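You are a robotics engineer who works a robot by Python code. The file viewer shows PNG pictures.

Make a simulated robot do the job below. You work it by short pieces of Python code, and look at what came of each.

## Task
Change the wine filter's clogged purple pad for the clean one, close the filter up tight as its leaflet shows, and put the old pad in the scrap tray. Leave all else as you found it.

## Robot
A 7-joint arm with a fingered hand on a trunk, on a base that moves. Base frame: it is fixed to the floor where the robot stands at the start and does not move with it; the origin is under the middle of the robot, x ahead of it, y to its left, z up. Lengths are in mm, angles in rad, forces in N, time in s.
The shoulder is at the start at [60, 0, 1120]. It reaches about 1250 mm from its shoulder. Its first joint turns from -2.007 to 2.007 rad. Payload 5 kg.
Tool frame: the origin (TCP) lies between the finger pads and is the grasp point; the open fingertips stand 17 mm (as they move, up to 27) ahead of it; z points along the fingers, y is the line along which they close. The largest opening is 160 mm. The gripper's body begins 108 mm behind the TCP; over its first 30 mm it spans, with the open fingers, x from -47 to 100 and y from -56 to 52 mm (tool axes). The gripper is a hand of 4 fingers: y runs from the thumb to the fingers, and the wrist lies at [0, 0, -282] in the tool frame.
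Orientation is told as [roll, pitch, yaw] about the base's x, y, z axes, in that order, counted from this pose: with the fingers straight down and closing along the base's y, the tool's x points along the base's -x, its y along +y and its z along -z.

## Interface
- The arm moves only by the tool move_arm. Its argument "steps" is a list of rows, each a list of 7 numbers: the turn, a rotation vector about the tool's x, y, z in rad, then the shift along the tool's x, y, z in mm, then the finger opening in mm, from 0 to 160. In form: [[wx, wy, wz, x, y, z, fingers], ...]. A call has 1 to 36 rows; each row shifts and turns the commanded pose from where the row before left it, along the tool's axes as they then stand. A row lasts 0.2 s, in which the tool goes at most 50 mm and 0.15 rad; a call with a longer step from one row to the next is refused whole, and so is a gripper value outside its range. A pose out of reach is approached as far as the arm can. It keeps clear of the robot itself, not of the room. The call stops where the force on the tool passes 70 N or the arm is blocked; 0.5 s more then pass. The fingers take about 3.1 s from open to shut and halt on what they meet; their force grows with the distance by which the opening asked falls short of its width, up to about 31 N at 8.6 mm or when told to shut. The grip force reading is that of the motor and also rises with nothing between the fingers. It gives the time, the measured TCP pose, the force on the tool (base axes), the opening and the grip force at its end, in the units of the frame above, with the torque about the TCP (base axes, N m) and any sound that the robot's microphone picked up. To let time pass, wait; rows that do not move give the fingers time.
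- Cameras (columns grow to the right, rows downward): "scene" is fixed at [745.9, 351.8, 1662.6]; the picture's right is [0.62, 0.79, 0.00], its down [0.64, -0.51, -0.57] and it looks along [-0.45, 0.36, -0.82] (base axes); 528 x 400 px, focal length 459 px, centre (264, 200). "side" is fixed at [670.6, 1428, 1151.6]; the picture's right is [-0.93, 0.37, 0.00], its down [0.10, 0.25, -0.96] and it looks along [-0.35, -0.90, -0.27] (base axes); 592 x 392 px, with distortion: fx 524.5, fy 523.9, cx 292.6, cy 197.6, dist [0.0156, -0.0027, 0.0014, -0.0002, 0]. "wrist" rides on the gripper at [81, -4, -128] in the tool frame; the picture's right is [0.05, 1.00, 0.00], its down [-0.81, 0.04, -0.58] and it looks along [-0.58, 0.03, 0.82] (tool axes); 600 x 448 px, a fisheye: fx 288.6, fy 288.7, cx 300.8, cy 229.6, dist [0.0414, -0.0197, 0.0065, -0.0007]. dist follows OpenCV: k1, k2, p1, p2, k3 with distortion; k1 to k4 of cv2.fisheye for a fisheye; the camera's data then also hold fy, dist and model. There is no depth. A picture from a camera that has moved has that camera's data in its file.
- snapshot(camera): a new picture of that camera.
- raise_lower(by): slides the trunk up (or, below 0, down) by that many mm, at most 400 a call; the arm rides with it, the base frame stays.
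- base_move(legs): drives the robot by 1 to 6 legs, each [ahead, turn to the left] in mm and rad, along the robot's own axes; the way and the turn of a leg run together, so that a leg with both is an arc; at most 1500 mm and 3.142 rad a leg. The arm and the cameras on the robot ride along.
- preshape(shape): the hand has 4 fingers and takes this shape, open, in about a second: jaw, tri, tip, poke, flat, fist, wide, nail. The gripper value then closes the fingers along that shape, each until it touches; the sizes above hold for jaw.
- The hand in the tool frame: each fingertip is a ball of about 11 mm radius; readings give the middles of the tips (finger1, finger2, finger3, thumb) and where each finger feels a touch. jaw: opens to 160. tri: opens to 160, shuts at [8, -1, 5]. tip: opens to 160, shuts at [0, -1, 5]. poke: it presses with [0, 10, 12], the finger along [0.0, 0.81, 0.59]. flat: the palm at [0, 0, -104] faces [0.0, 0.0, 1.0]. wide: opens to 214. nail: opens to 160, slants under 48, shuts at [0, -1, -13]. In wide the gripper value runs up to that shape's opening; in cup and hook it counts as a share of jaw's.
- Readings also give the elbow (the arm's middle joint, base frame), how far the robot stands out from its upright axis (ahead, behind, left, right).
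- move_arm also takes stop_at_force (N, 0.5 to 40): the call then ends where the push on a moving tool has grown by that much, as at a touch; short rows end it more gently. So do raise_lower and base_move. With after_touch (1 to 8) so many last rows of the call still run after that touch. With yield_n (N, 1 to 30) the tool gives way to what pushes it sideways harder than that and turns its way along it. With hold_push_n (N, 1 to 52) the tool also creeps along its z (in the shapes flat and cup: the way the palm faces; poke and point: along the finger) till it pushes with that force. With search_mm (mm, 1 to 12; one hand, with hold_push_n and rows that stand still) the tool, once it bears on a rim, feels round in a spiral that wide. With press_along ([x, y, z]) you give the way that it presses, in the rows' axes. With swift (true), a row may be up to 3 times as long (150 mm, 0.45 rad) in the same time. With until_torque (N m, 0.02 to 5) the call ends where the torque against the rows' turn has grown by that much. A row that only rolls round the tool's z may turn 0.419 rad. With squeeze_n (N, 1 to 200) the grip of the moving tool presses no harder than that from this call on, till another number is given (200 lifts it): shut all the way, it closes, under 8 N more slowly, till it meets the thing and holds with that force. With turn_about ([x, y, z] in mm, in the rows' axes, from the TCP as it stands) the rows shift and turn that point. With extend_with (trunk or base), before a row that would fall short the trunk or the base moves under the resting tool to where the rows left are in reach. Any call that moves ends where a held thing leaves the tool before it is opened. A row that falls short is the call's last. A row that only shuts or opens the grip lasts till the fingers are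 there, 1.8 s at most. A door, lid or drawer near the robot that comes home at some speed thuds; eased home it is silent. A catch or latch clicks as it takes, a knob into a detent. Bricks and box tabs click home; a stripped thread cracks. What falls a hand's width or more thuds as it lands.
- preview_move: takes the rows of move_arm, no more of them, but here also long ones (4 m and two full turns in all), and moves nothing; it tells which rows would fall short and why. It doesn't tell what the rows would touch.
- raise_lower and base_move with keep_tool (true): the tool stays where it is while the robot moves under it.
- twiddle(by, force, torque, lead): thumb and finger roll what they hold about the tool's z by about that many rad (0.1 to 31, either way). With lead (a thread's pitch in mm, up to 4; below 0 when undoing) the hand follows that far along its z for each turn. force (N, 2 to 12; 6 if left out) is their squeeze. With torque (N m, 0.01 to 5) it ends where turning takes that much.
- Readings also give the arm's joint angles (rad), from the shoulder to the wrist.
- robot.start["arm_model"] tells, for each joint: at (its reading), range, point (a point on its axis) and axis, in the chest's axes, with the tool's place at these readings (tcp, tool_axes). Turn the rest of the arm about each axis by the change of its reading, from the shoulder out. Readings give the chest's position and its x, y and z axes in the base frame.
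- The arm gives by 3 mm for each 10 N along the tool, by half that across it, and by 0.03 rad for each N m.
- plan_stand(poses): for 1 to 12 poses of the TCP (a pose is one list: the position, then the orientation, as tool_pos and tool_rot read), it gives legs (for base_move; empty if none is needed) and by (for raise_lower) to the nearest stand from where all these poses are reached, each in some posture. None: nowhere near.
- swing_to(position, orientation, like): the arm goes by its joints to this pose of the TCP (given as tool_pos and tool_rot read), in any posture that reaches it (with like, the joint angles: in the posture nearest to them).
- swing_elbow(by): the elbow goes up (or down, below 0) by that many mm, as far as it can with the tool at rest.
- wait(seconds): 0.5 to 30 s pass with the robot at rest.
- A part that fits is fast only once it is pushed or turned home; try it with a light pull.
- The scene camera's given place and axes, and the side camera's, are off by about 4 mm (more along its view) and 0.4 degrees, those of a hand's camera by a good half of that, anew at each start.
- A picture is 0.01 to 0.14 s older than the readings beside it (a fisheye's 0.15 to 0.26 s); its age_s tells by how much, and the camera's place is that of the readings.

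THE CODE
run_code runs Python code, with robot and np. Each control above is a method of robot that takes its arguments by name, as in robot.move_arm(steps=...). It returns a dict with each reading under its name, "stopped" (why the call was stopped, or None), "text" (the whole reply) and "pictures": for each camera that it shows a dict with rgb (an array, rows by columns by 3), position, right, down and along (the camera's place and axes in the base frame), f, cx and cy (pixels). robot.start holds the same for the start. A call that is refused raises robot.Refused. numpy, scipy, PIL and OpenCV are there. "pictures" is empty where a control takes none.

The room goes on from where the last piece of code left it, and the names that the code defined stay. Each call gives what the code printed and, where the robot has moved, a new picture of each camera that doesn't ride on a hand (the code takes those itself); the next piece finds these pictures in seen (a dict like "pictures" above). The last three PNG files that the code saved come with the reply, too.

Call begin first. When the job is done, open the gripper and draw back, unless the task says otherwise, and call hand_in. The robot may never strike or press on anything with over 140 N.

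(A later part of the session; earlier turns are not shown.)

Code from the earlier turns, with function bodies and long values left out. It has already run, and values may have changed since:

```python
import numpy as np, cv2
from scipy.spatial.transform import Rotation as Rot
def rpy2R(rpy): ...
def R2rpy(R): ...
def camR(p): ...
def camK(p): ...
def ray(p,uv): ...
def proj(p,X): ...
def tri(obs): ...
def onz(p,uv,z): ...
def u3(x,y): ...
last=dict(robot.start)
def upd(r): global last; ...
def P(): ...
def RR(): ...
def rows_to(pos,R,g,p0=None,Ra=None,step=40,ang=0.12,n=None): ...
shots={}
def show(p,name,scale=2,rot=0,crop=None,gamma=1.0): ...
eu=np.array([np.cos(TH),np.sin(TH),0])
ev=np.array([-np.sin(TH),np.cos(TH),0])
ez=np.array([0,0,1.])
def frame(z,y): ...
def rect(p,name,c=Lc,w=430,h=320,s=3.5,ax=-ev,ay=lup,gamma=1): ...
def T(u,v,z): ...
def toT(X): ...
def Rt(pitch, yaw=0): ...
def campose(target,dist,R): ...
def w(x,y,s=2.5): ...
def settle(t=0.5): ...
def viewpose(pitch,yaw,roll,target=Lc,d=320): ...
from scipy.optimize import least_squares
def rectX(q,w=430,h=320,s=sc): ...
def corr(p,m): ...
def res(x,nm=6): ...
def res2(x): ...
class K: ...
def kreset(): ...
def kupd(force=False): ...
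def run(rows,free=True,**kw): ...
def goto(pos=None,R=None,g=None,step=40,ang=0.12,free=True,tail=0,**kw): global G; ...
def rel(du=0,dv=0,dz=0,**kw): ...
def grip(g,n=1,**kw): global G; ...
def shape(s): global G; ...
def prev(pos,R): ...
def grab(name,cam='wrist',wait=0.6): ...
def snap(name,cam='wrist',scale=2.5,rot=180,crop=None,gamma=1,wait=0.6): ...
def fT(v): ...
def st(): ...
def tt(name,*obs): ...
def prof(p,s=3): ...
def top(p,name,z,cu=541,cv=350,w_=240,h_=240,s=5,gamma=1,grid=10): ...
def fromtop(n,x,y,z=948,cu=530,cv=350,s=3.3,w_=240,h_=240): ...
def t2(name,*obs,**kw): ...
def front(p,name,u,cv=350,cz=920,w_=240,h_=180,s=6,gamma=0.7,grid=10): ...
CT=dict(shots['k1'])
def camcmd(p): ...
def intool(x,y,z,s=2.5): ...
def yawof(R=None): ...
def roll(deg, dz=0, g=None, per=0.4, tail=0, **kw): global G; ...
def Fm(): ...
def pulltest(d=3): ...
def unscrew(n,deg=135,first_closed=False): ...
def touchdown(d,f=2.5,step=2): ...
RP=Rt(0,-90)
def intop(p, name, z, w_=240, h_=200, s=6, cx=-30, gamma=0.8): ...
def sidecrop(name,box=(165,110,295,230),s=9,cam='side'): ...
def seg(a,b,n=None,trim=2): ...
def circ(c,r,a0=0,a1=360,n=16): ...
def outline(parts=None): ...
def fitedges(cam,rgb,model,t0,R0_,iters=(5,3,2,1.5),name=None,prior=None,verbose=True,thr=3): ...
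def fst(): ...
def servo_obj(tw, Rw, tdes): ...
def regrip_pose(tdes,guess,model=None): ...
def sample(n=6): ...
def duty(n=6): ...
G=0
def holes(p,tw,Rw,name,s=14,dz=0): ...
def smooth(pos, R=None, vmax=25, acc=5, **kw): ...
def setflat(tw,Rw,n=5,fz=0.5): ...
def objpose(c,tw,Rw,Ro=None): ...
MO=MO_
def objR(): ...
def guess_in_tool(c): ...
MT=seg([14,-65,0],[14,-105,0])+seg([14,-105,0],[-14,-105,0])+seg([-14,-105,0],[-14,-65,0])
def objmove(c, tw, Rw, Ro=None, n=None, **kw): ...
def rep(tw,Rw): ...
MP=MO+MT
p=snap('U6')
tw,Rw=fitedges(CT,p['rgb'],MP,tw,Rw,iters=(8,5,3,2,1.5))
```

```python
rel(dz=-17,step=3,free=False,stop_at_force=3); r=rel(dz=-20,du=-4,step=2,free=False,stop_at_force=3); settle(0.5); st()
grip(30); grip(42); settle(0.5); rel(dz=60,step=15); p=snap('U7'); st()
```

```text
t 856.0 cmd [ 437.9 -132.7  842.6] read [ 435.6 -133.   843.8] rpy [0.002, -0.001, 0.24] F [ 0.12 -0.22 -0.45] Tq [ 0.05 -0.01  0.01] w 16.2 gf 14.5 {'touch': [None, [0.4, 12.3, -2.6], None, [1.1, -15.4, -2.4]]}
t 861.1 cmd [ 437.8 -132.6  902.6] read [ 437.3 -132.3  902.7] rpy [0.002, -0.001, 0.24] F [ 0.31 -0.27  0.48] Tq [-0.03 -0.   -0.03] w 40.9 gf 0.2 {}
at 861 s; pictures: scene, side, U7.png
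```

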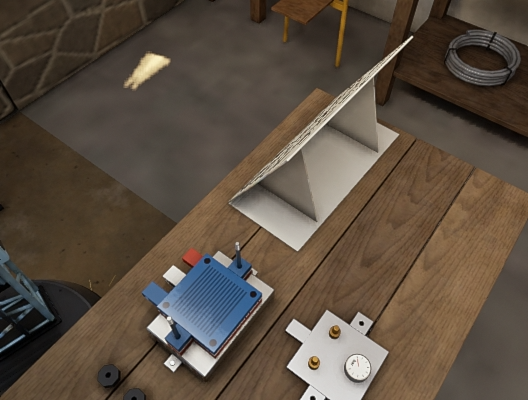

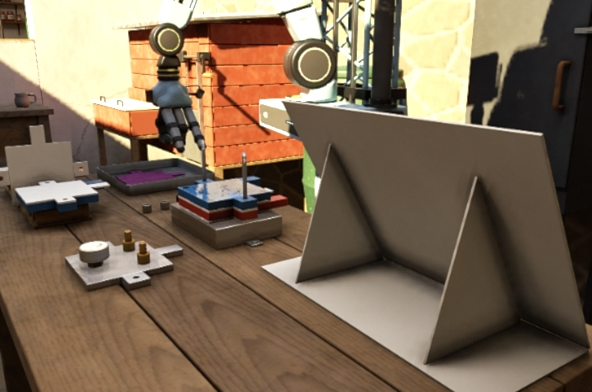

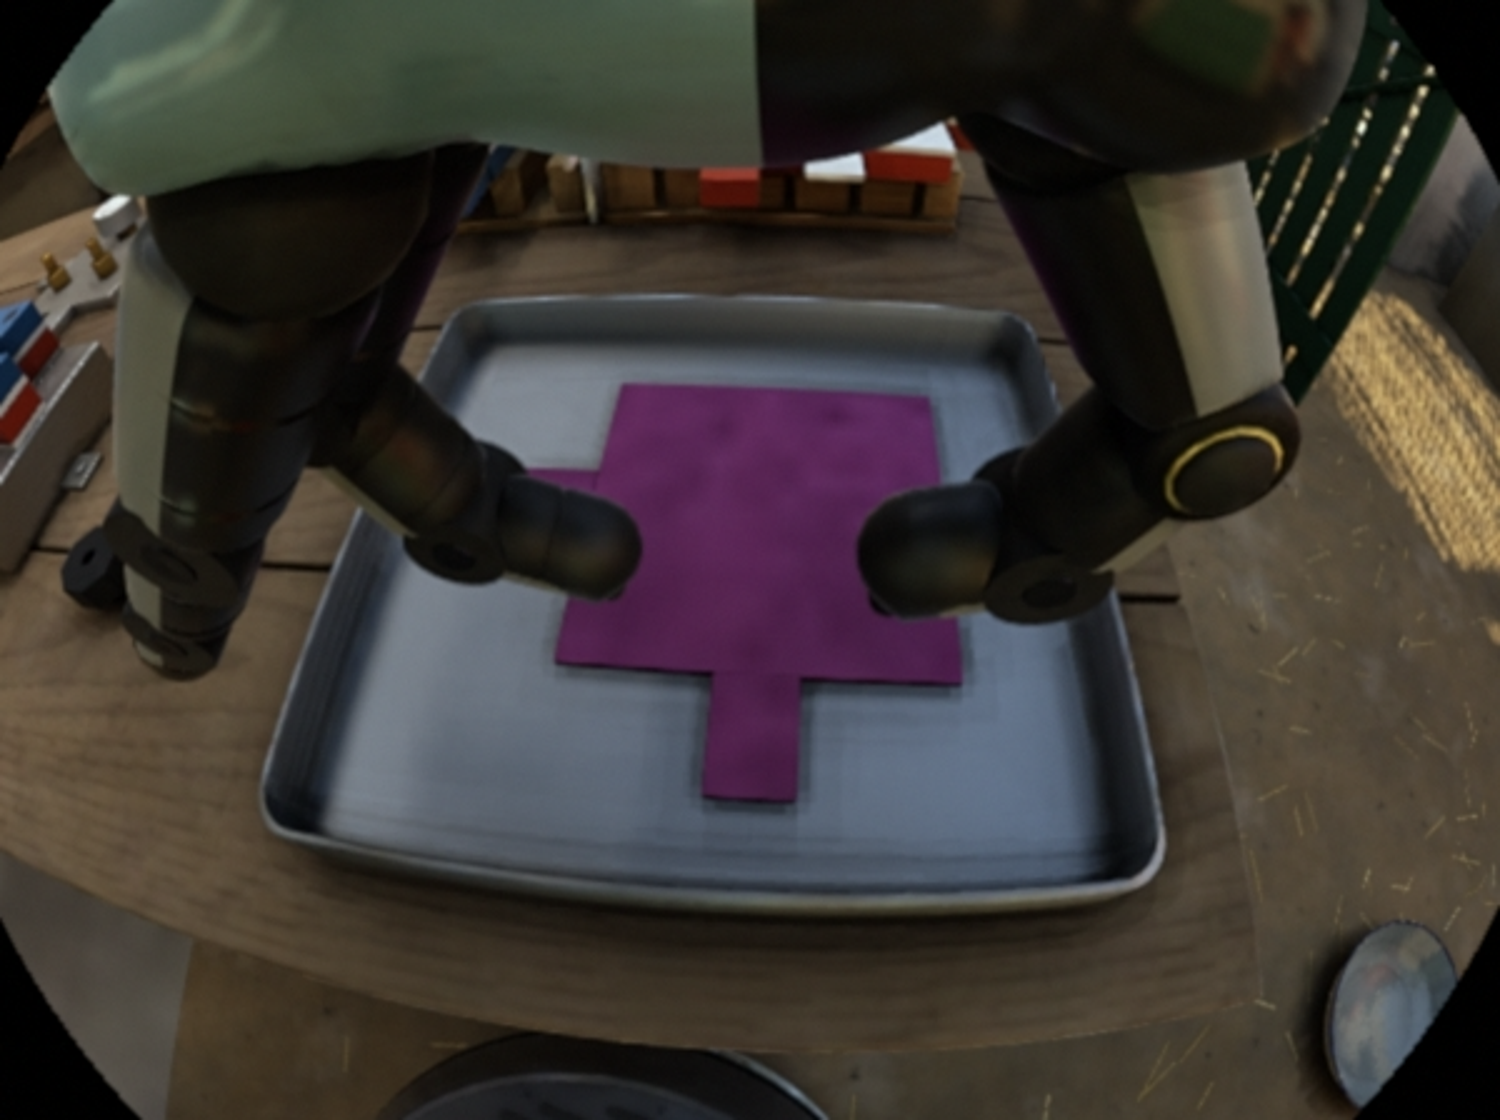

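```python
goto(T(560,-50,1080),Rt(0,-45)); shape('jaw')
goto(T(788,40,1050),RP); p=snap('C0'); st()
# object axes: x along ears, y away from tab (down), z into the face (-v)
Rc=np.c_[np.cross(-ez,-ev),-ez,-ev]
MC=seg([65,16,0],[65,35,0])+seg([-65,16,0],[-65,35,0])+outline(['Lf','Rf','earL','earR','frontL','frontR'])+MT
tc,Rcc=fitedges(CT,p['rgb'],MC,guess_in_tool(T(789,-32,891)),K.R.T@Rc,name='fit')
print(toT(K.p+K.R@tc),Rot.from_matrix(Rc.T@K.R@Rcc).as_rotvec().round(4),'tab',toT(K.p+K.R@(tc+Rcc@np.array([0,-92,2]))))
RH=frame(eu,ez)
for z in(1000,905):
    print(robot.plan_stand(poses=[[*map(float,T(445,350,z)),*map(float,R2rpy(RH))]])['text'])
```

```text
t 866.4 cmd [ 787.8   39.8 1049.5] read [ 787.6   39.5 1048.3] rpy [-0.001, -0.001, -1.328] F [ 0.61 -0.51 -0.12] Tq [0.02 0.03 0.01] w 158.7 gf 0.1 {}
fit t [-67.15   0.25 153.27] rv [ 1.207  -1.2099 -1.2091] inl 152 / 173 med 0.2
[787.6 -27.5 896.2] [-0.0001  0.002  -0.0001] tab [787.6 -29.5 988.2]
legs: []
by: 0.0
legs: []
by: 0.0
at 866 s; pictures: scene, side, C0.png, fit.png
```

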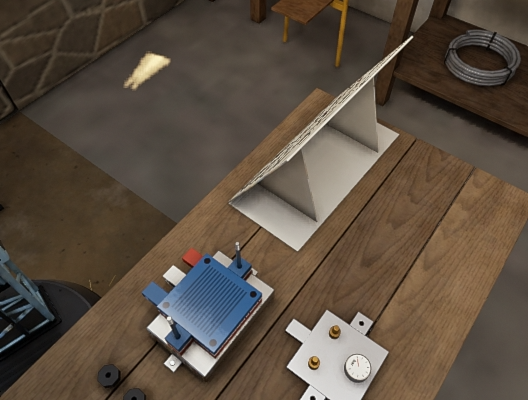

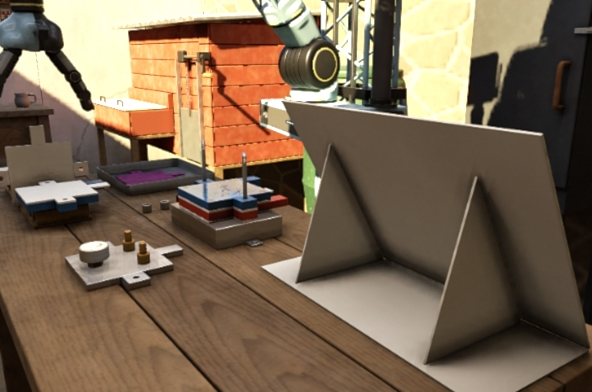

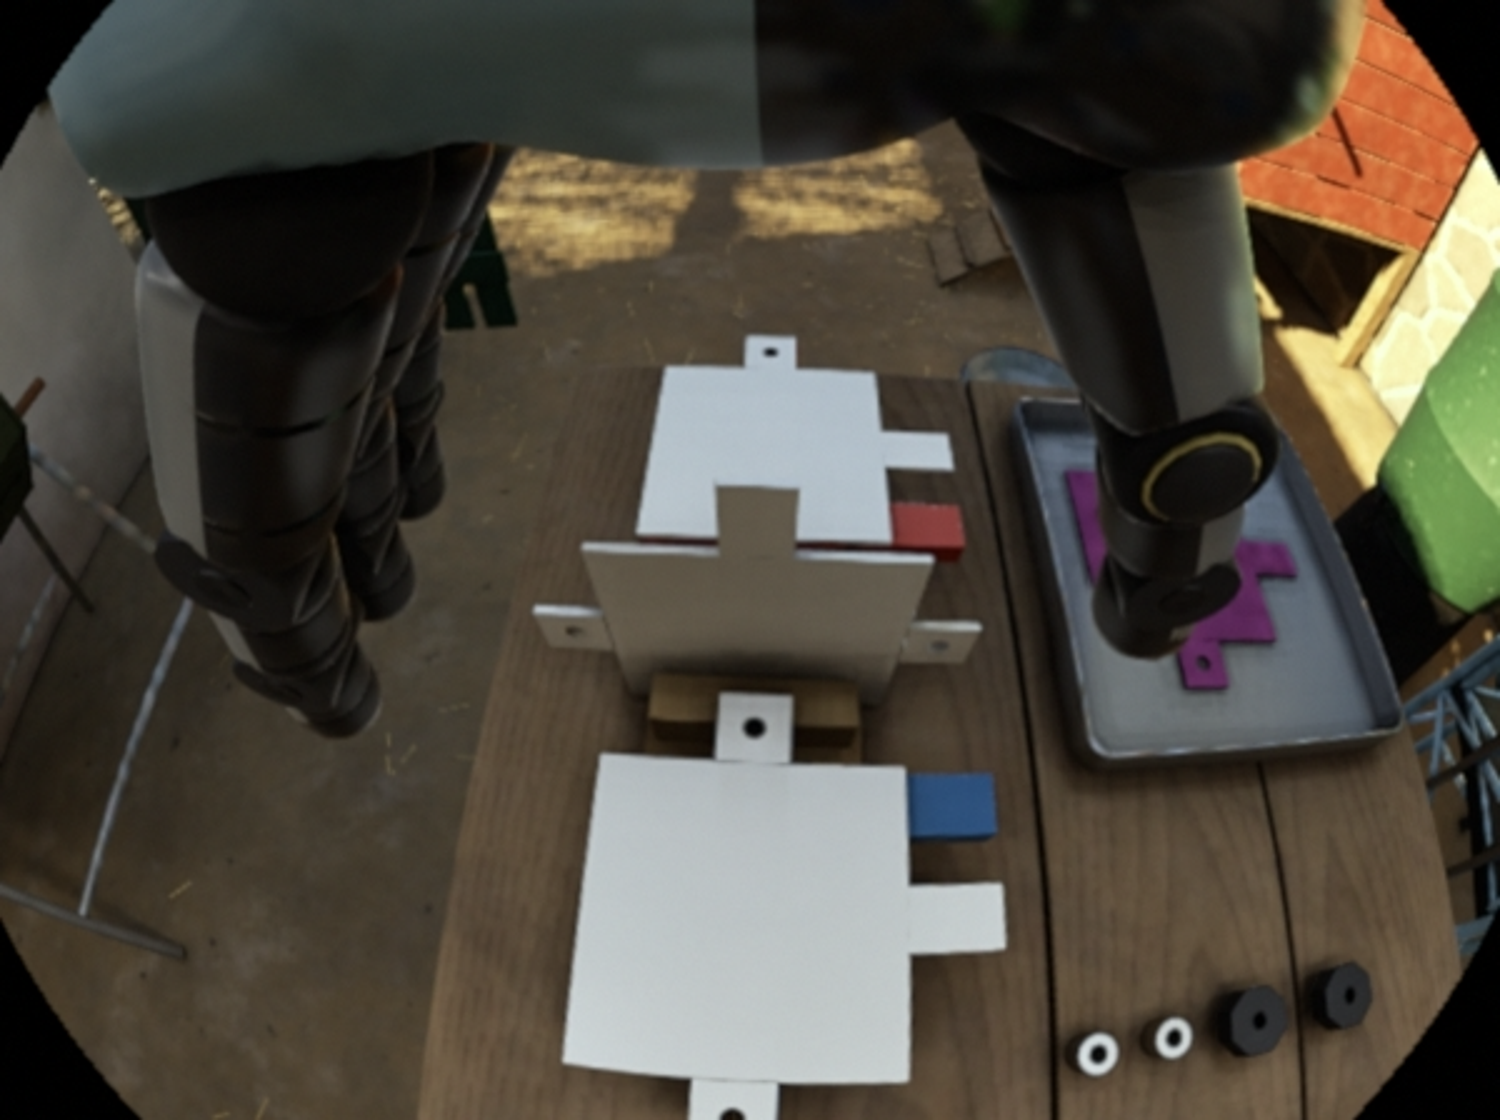

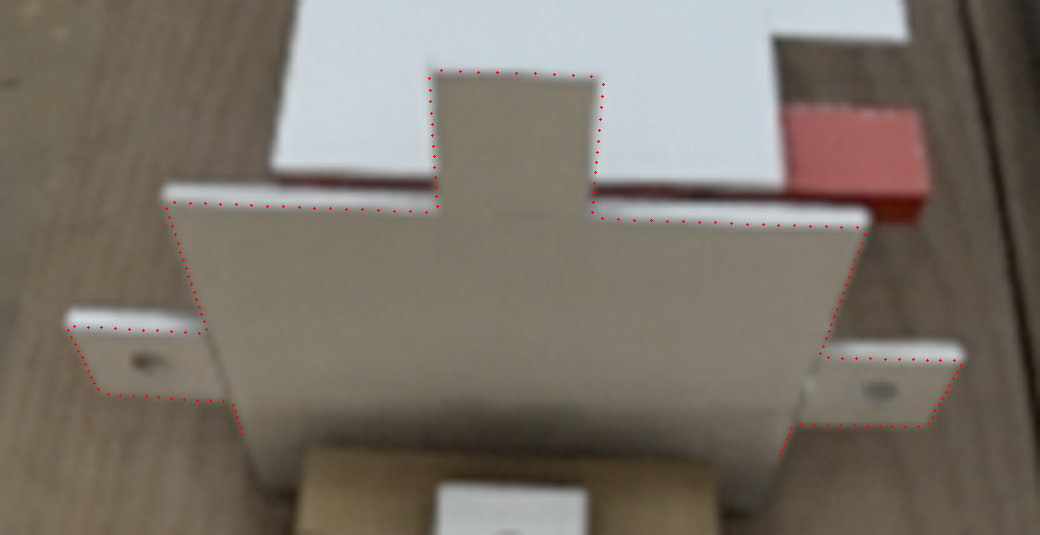

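```python
p=snap('sc','scene',scale=2.5,wait=0); p=snap('sd','side',scale=2.5,wait=0); p=snap('w0',wait=0)
```

```text
at 866 s; pictures: sc.png, sd.png, w0.png
```

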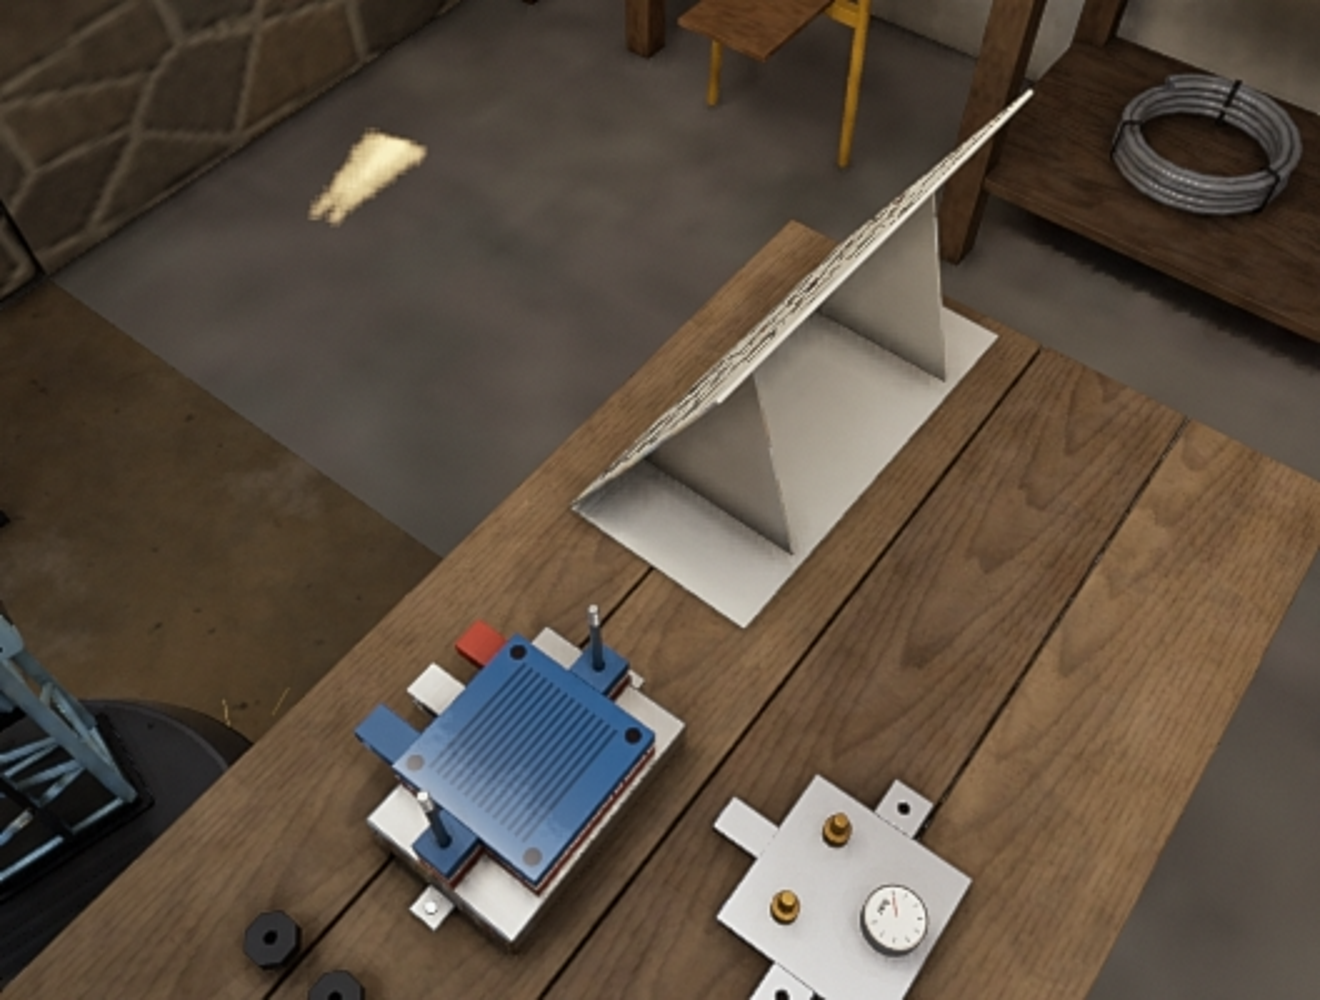

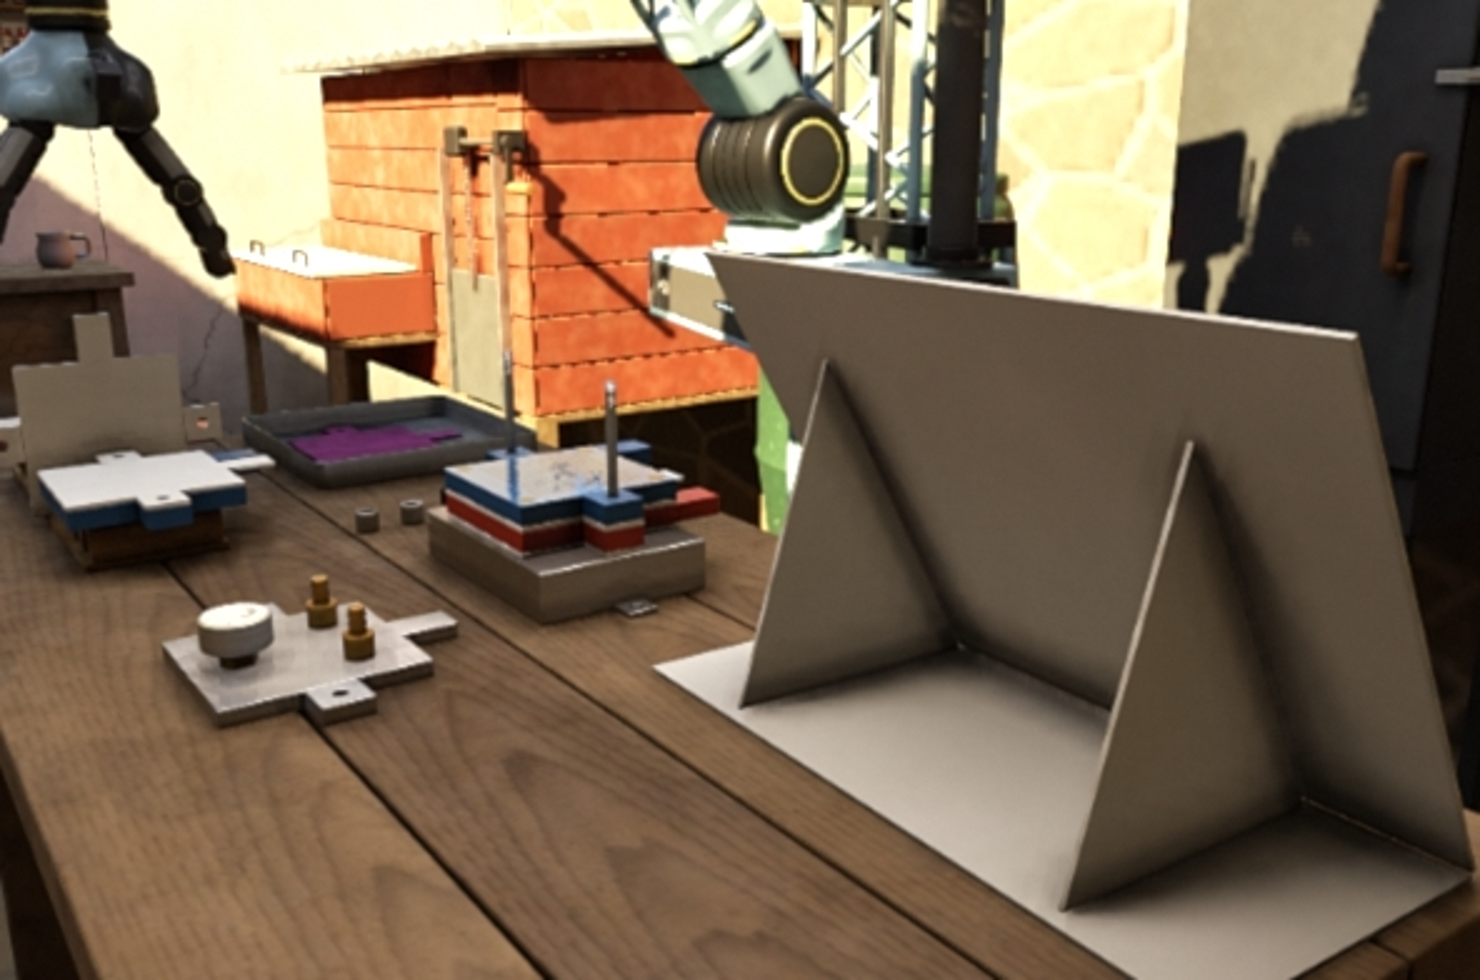

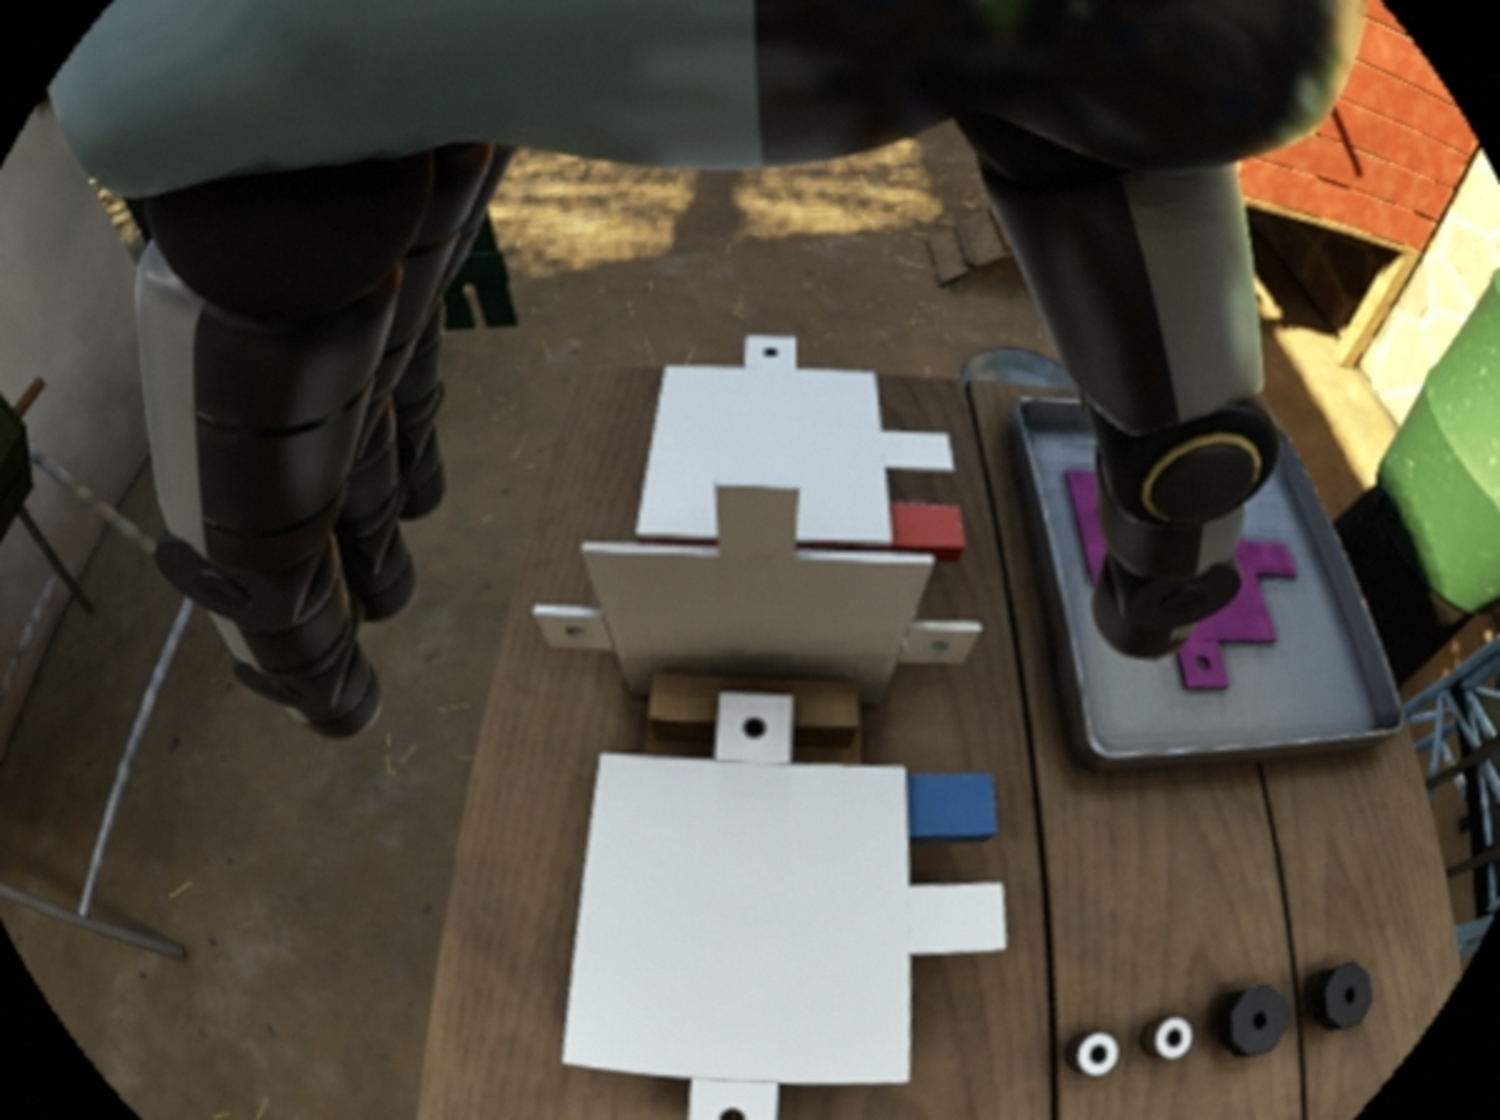

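```python
rel(dz=30)
shape('tip'); grip(50,squeeze_n=200)
smooth(T(787.6,-29,1050),Rt(0,0))
p=snap('c1'); st(); print(last['joint angles'])
```

```text
t 877.4 cmd [ 787.4  -29.  1049.9] read [ 787.1  -28.7 1049.7] rpy [0.0, 0.001, 0.249] F [ 0.22 -0.4  -0.04] Tq [ 0.    0.01 -0.02] w 50.7 gf 0.0 {}
[-0.01, 0.59, 0.314, 1.51, -0.197, 1.073, -1.45]
at 877 s; pictures: scene, side, c1.png
```

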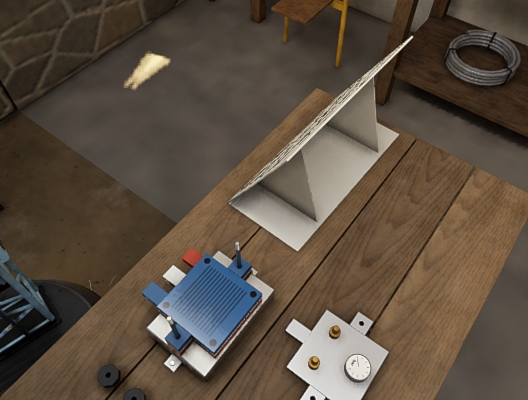

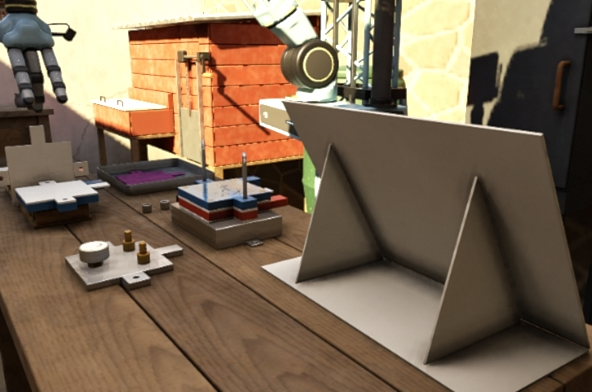

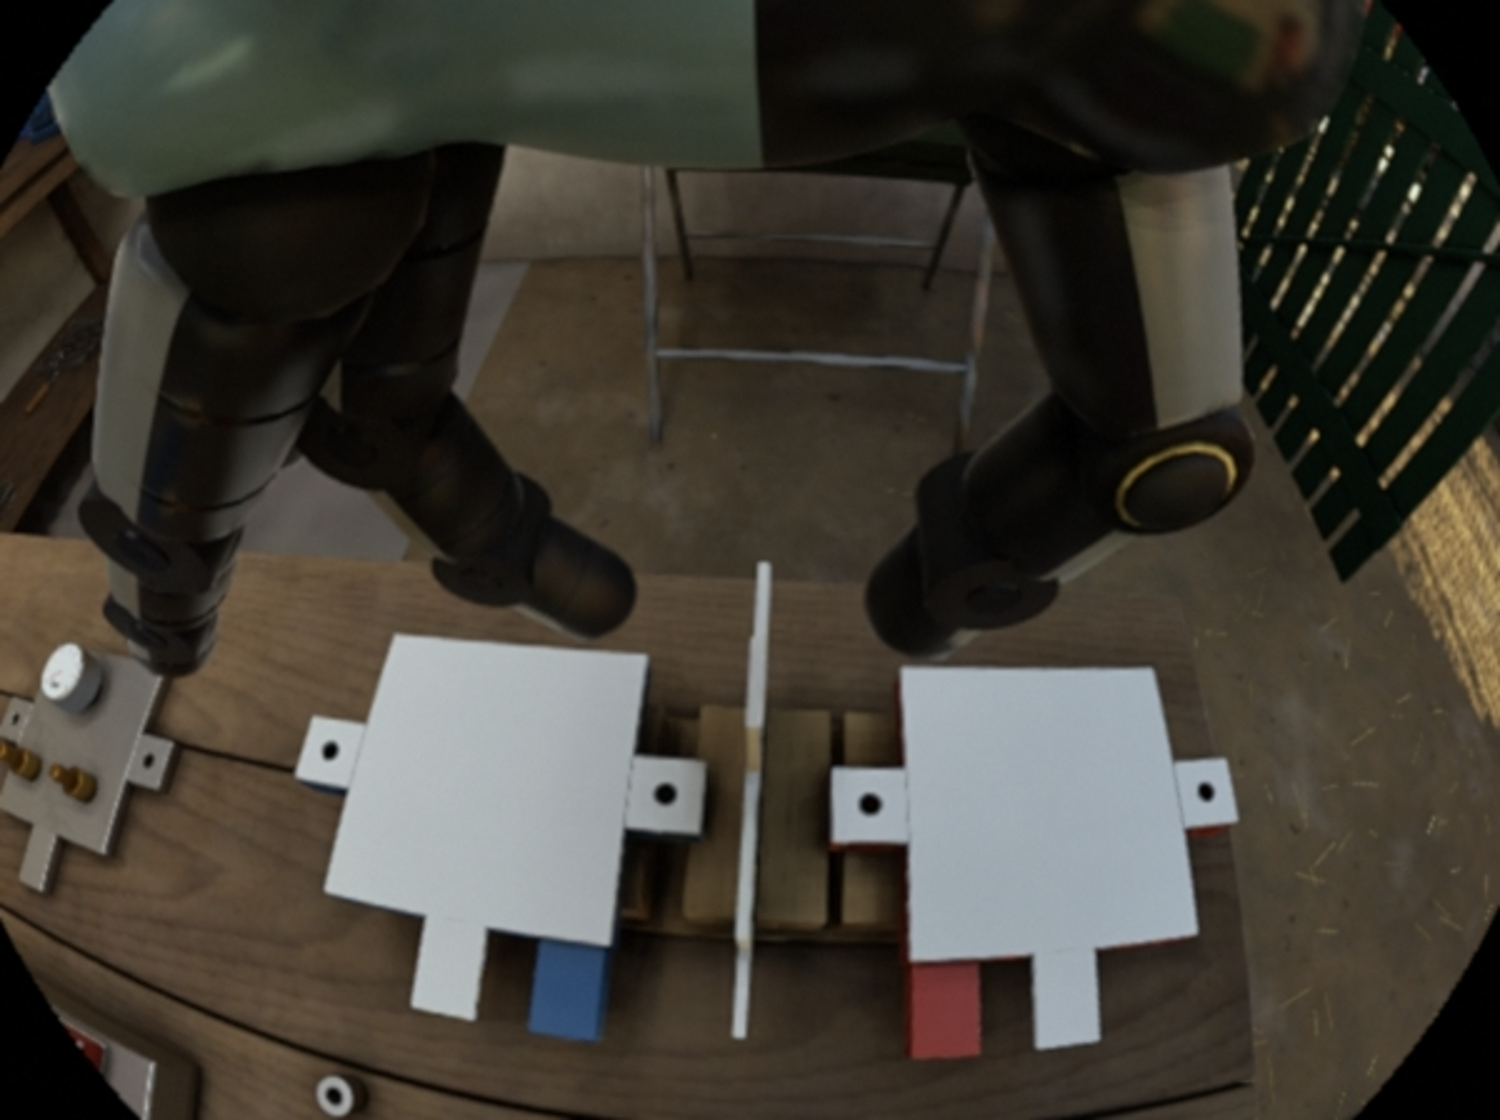

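```python
tt('tab far corner',('w0',716,485),('c1',764,563))
tt('tab near corner',('w0',799,488),('c1',754,725))
tt('body near top',('w0',934,556),('c1',745,935))
tt('ear near top',('w0',981,622),('c1',739,1036))
for xy,z in(((764,563),998),((754,725),998),((745,935),958),((739,1036),909)):
    print(toT(onz(shots['c1'],w(*xy),z)))
show(shots['c1'],'c1z',8,180,(270,20,330,240))
r=robot.preview_move(steps=rows_to(T(560,350,1170),RP,50,p0=K.p,Ra=K.R,n=8)+rows_to(T(445,350,1060),RH,50,p0=T(560,350,1170),Ra=RP,n=12)+rows_to(T(445,350,905),RH,50,p0=T(445,350,1060),Ra=RH,n=6)+rows_to(T(400,350,905),RH,50,p0=T(445,350,905),Ra=RH,n=3)); print(r['text'])
print(robot.start['arm_model'])
```

```text
tab far corner [ 808.4  -26.5 1014.3] [10.1, 10.1]
tab near corner [776.2 -30.3 999.9] [1.1, 1.1]
body near top [724.8 -30.5 964.2] [1.0, 1.0]
ear near top [693.5 -30.1 916.9] [0.5, 0.5]
[830.1 -31.2 998. ]
[778.  -30.7 998. ]
[726.2 -30.9 958. ]
[693.6 -30.3 909. ]
would fall short: row 23, 24, 25, 26, 27, 28, 29 (row 23: joint 6, 7 at its end (1 is at the shoulder); short by 27.0 mm and 0.0 rad; another posture of the arm reaches the last pose; with extend_with the robot looks for a place from which the rows are in reach)
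fingertips at the last pose, as now bent (base frame): [[282.0, 462.0, 1032.0], [309.0, 438.0, 942.0], [296.0, 404.0, 1031.0], [307.0, 438.0, 869.0]]
{'at': [-1.39068, 0.59812, 0.3625, 1.46625, -0.22462, 1.11788, 0.22288], 'range': [[-1.95477, 1.95477], [-0.31416, 2.70526], [-2.56563, 2.56563], [0.03491, 2.56563], [-2.86234, 2.86234], [-2.00713, 2.00713], [-3.00197, 3.00197]], 'point': [[60.0, -0.4, -99.9], [60.0, -0.4, 0.1], [75.1, 82.5, 123.9], [101.2, 311.6, 390.0], [77.2, 461.0, 363.4], [14.9, 735.8, 226.5], [14.9, 735.9, 156.5]], 'axis': [[0.0, 0.0004, -1.0], [-0.9838, 0.1791, 0.0001], [0.1008, 0.5536, 0.8266], [-0.9724, -0.121, 0.1997], [-0.1989, 0.8772, -0.4371], [-0.9752, -0.2215, -0.0008], [0.0006, 0.0008, -1.0]], 'slides': [False, False, False, False, False, False, False], 'tcp': [15.0, 736.1, -55.2], 'tool_axes': [[-1.0, -0.0005, -0.0006], [-0.0005, 1.0, 0.0008], [0.0006, 0.0008, -1.0]]}
at 877 s; pictures: scene, side, c1z.png
```

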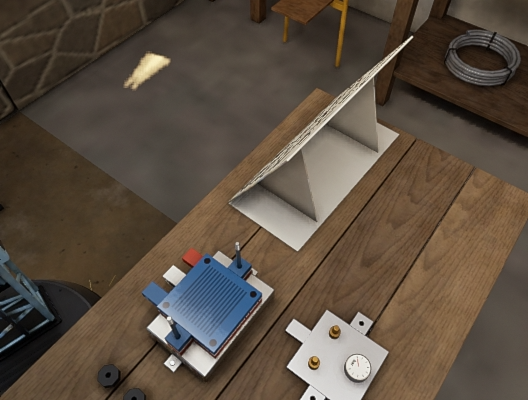

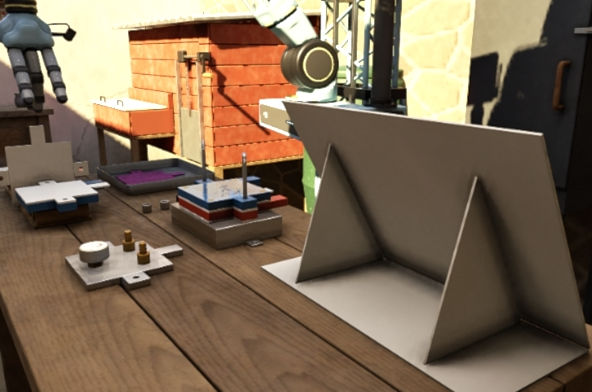

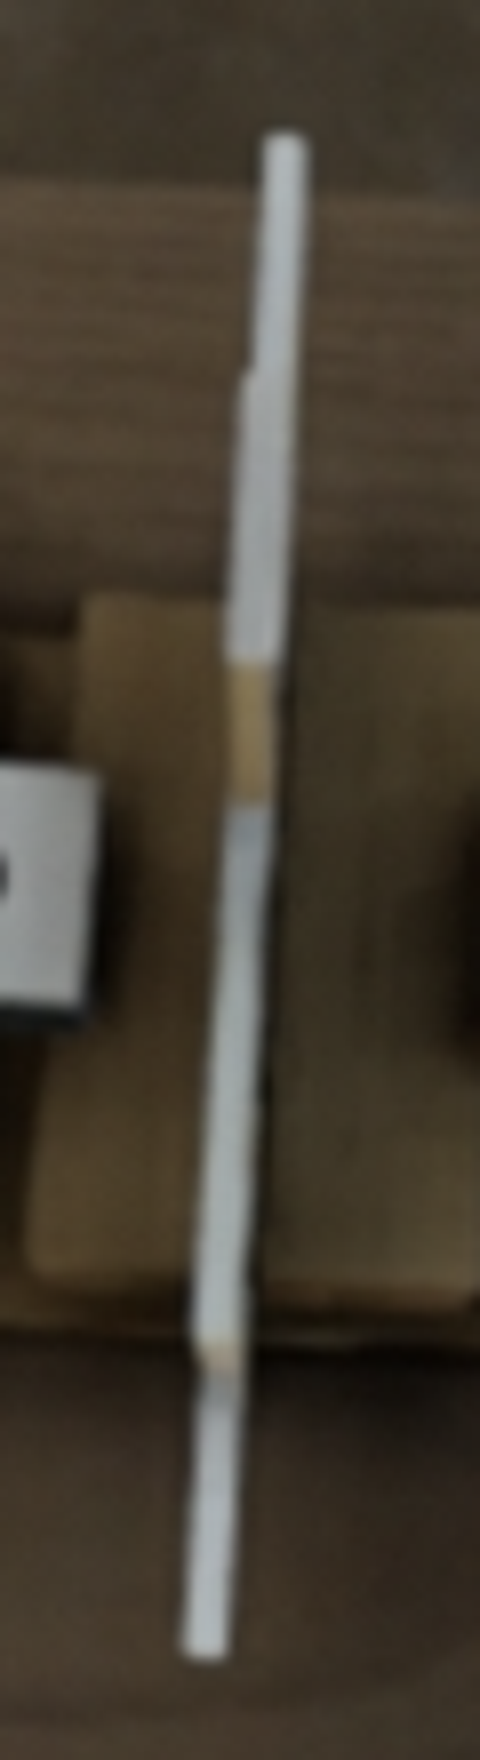

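```python
AM=robot.start['arm_model']; q0=np.array(AM['at']); QR=np.array(AM['range']); JP=np.array(AM['point'],float); JA=np.array(AM['axis'],float); JA/=np.linalg.norm(JA,axis=1)[:,None]
def fk(q,ch=np.array([0,0.4,1120.])):
    R=np.eye(3); t=np.zeros(3); pts=[]
    for i in range(7):
        pts.append(R@JP[i]+t+ch)
        Ri=Rot.from_rotvec(JA[i]*(q[i]-q0[i])).as_matrix(); ti=JP[i]-Ri@JP[i]
        t=R@ti+t; R=R@Ri
    return R@np.array(AM['tcp'])+t+ch, R@np.array(AM['tool_axes']).T, pts
p_,R_,pts=fk(last['joint angles'],np.array(last['chest position'])); print(p_,P(),Rot.from_matrix(R_.T@RR()).as_rotvec(), last['elbow'],pts[3])
def ik(p,R,qi,ch=np.array([0,0.4,1120.]),wc=0.02):
    mid=QR.mean(1); half=(QR[:,1]-QR[:,0])/2
    def f(q):
        a,b,_=fk(q,ch); return np.r_[(a-p)/2,200*Rot.from_matrix(b.T@R).as_rotvec(),wc*50*((q-mid)/half)**6]
    s=least_squares(f,np.clip(qi,QR[:,0]+1e-3,QR[:,1]-1e-3),bounds=(QR[:,0],QR[:,1])); return s.x,np.linalg.norm(s.fun[:6])
rng=np.random.default_rng(0)
for du,dv,dz in((0,0,0),(0,0,-200),(0,0,-350),(-150,0,0),(-250,0,0),(-250,0,-150),(-350,0,-150)):
    ch=np.array([0,0.4,1120.])+T(du,dv,dz); print('stand',du,dv,dz); seen_=[]
    for k in range(8):
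        q,e=ik(T(445,350,905),RH,rng.uniform(QR[:,0],QR[:,1])*0.7,ch)
        if e<0.5 and not any(np.abs(q-s).max()<0.2 for s in seen_):
            seen_.append(q); print('   ',q.round(2),'elbow',toT(fk(q,ch)[2][3]),'margin',np.minimum(q-QR[:,0],QR[:,1]-q).min().round(2))
```

```text
[ 770.82388488  162.36079612 1050.69340099] [ 770.8  161.9 1049.7] [ 0.00021757  0.0009135  -0.00098745] [376.1, 17.2, 1512.4] [ 371.3805551    16.93736326 1515.23475715]
stand 0 0 0
    [-1.55  0.98 -0.02  2.39  1.3  -1.62  0.22] elbow [ 173.5  407.8 1363.9] margin 0.18
    [-0.01  2.61  1.32  2.39 -1.18 -1.92 -2.18] elbow [307.1 -31.2 685.5] margin 0.08
stand 0 0 -200
    [-1.42  0.45  0.12  2.52  1.28 -1.57 -0.18] elbow [ 151.8  224.8 1350.3] margin 0.05
    [-0.69  2.56  2.19  2.52 -1.17 -1.93 -2.75] elbow [310.1 144.6 517.2] margin 0.05
    [-1.14  0.49  0.43  2.52 -1.89  1.7   2.92] elbow [ 211.3  207.2 1342.6] margin 0.05
    [-0.7   2.57  2.21  2.52  1.96  1.92  0.39] elbow [303.4 146.3 513.8] margin 0.05
stand 0 0 -350
    [-1.08  0.1   0.47  2.46  1.33 -1.46 -0.58] elbow [ 102.3   63.4 1263.1] margin 0.1
    [ 0.65 -0.16  2.13  2.46 -1.78  1.28  2.6 ] elbow [  22.6   87.6 1259.3] margin 0.1
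    [ 0.64 -0.16  2.12  2.46  1.37 -1.28 -0.54] elbow [  21.5   88.1 1259.2] margin 0.1
stand -150 0 0
    [-1.4   0.98 -0.2   2.25  1.03 -1.47  0.15] elbow [  94.5  383.2 1361.3] margin 0.32
    [ 0.09  2.45  1.47  2.25 -0.88 -1.75 -2.03] elbow [219.2 -75.5 731.9] margin 0.25
    [-0.8   1.04  0.42  2.25 -2.37  1.9   2.96] elbow [ 281.5  238.7 1338.4] margin 0.04
stand -250 0 0
    [-1.29  1.01 -0.27  2.1   0.89 -1.36  0.11] elbow [  41.7  363.9 1351.2] margin 0.46
    [-0.64  1.06  0.45  2.1  -2.55  1.77  2.81] elbow [ 220.2  177.8 1330.8] margin 0.19
stand -250 0 -150
    [-1.19  0.67 -0.17  2.2   0.84 -1.31 -0.13] elbow [  14.9  261.  1334.1] margin 0.36
    [-1.82  0.97 -0.94  2.2  -2.25  0.86 -2.85] elbow [-159.1  412.  1231.1] margin 0.14
    [-0.52  0.78  0.62  2.2  -2.47  1.64  2.66] elbow [ 162.9  110.8 1301.1] margin 0.35
stand -350 0 -150
    [-0.47  0.82  0.55  2.01 -2.56  1.47  2.6 ] elbow [  82.8   96.7 1283.8] margin 0.3
    [-1.08  0.74 -0.2   2.01  0.75 -1.19 -0.16] elbow [ -39.2  253.7 1309.7] margin 0.55
at 877 s; pictures: none, as the robot has not moved
```

```python
def path_rows(way,p0,R0,g):
    rows=[]
    for p,R,n in way:
        rows+=rows_to(p,R,g,p0=p0,Ra=R0,n=n); p0,R0=p,R
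    return rows
way=[(T(800,-14,1100),RP,4),(T(830,-14,1100),RH,12),(T(740,220,1090),RH,5),(T(560,350,1080),RH,5),(T(445,350,1040),RH,3),(T(445,350,905),RH,4),(T(400,350,905),RH,2)]
print(robot.preview_move(steps=path_rows(way,K.p,K.R,50))['text'])
q=np.array(last['joint angles']); p0,R0_=K.p.copy(),K.R.copy()
for p,R,n in way:
    rv=Rot.from_matrix(R@R0_.T).as_rotvec()
    for i in range(1,n+1): q,e=ik(p0+(p-p0)*i/n,Rot.from_rotvec(rv*i/n).as_matrix()@R0_,q)
    print(toT(p),q.round(2),round(e,2),toT(fk(q)[2][3])); p0,R0_=p,R
```

```text
every row is in reach
fingertips at the last pose, as now bent (base frame): [[282.0, 462.0, 1031.0], [309.0, 438.0, 941.0], [296.0, 404.0, 1030.0], [307.0, 438.0, 868.0]]
[ 800.  -14. 1100.] [-0.24  0.56 -0.    1.41  0.    1.17  0.  ] 0.0 [ 358.7  -14.3 1521.1]
[ 830.  -14. 1100.] [-0.87  2.57 -2.57  2.24  2.86  1.13 -0.19] 30.15 [317.5 143.3 721.4]
[ 740.  220. 1090.] [-1.65  2.43 -2.09  2.32  2.64  0.93 -0.35] 0.01 [152.  318.1 757.3]
[ 560.  350. 1080.] [-1.93  2.68 -2.4   2.41  2.04  1.12  0.18] 0.03 [ 58.4 239.5 688.1]
[ 445.  350. 1040.] [-1.95  2.71 -2.57  2.47  1.9   1.32  0.19] 32.14 [ 47.4 230.5 683.1]
[445. 350. 905.] [-1.95  2.71 -2.57  2.29  1.81  1.41  0.39] 77.06 [ 47.4 230.5 683.1]
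[400. 350. 905.] [-1.95  2.71 -2.57  2.34  1.85  1.45  0.33] 87.38 [ 47.4 230.5 683.1]
at 877 s; pictures: scene, side
```

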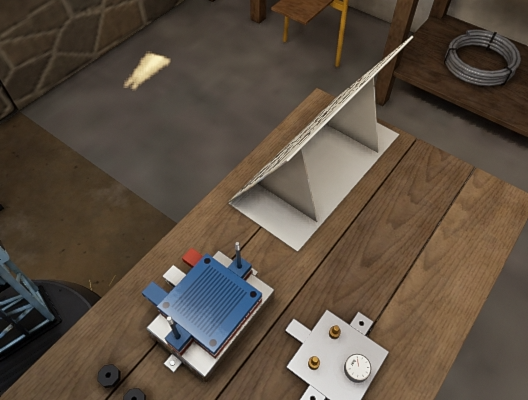

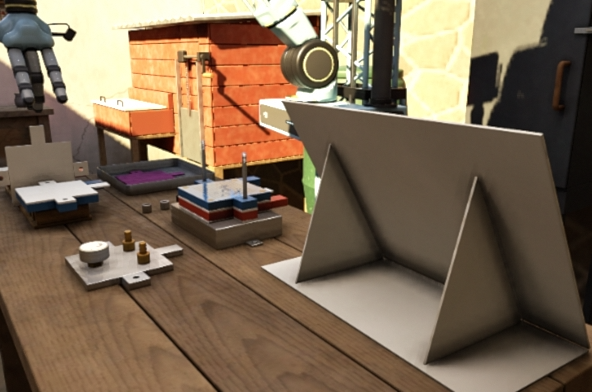

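```python
goto(T(788.8,-29.7,1020),Rt(0,0),g=30,tail=2)
goto(T(788.8,-29.7,991),step=8,stop_at_force=3)
p=snap('c2',crop=(200,120,400,320),scale=5,gamma=0.7); st(); fst()
sidecrop('c2s',box=(0,60,130,220),s=7)
```

```text
t 880.6 cmd [788.7 -29.5 991.3] read [788.6 -28.7 992.1] rpy [0.0, 0.001, 0.249] F [ 0.19 -0.07  0.4 ] Tq [ 0.05 -0.   -0.01] w 29.3 gf 0.0 {}
cmd 30 w 29.3 gf 0.0 F [ 0.19 -0.07  0.4 ] tips [[124.9, -14.7], [25.1, 5.7], [121.8, -13.6], [-27.7, 4.6]] touch []
at 881 s; pictures: scene, side, c2.png, c2s.png
```

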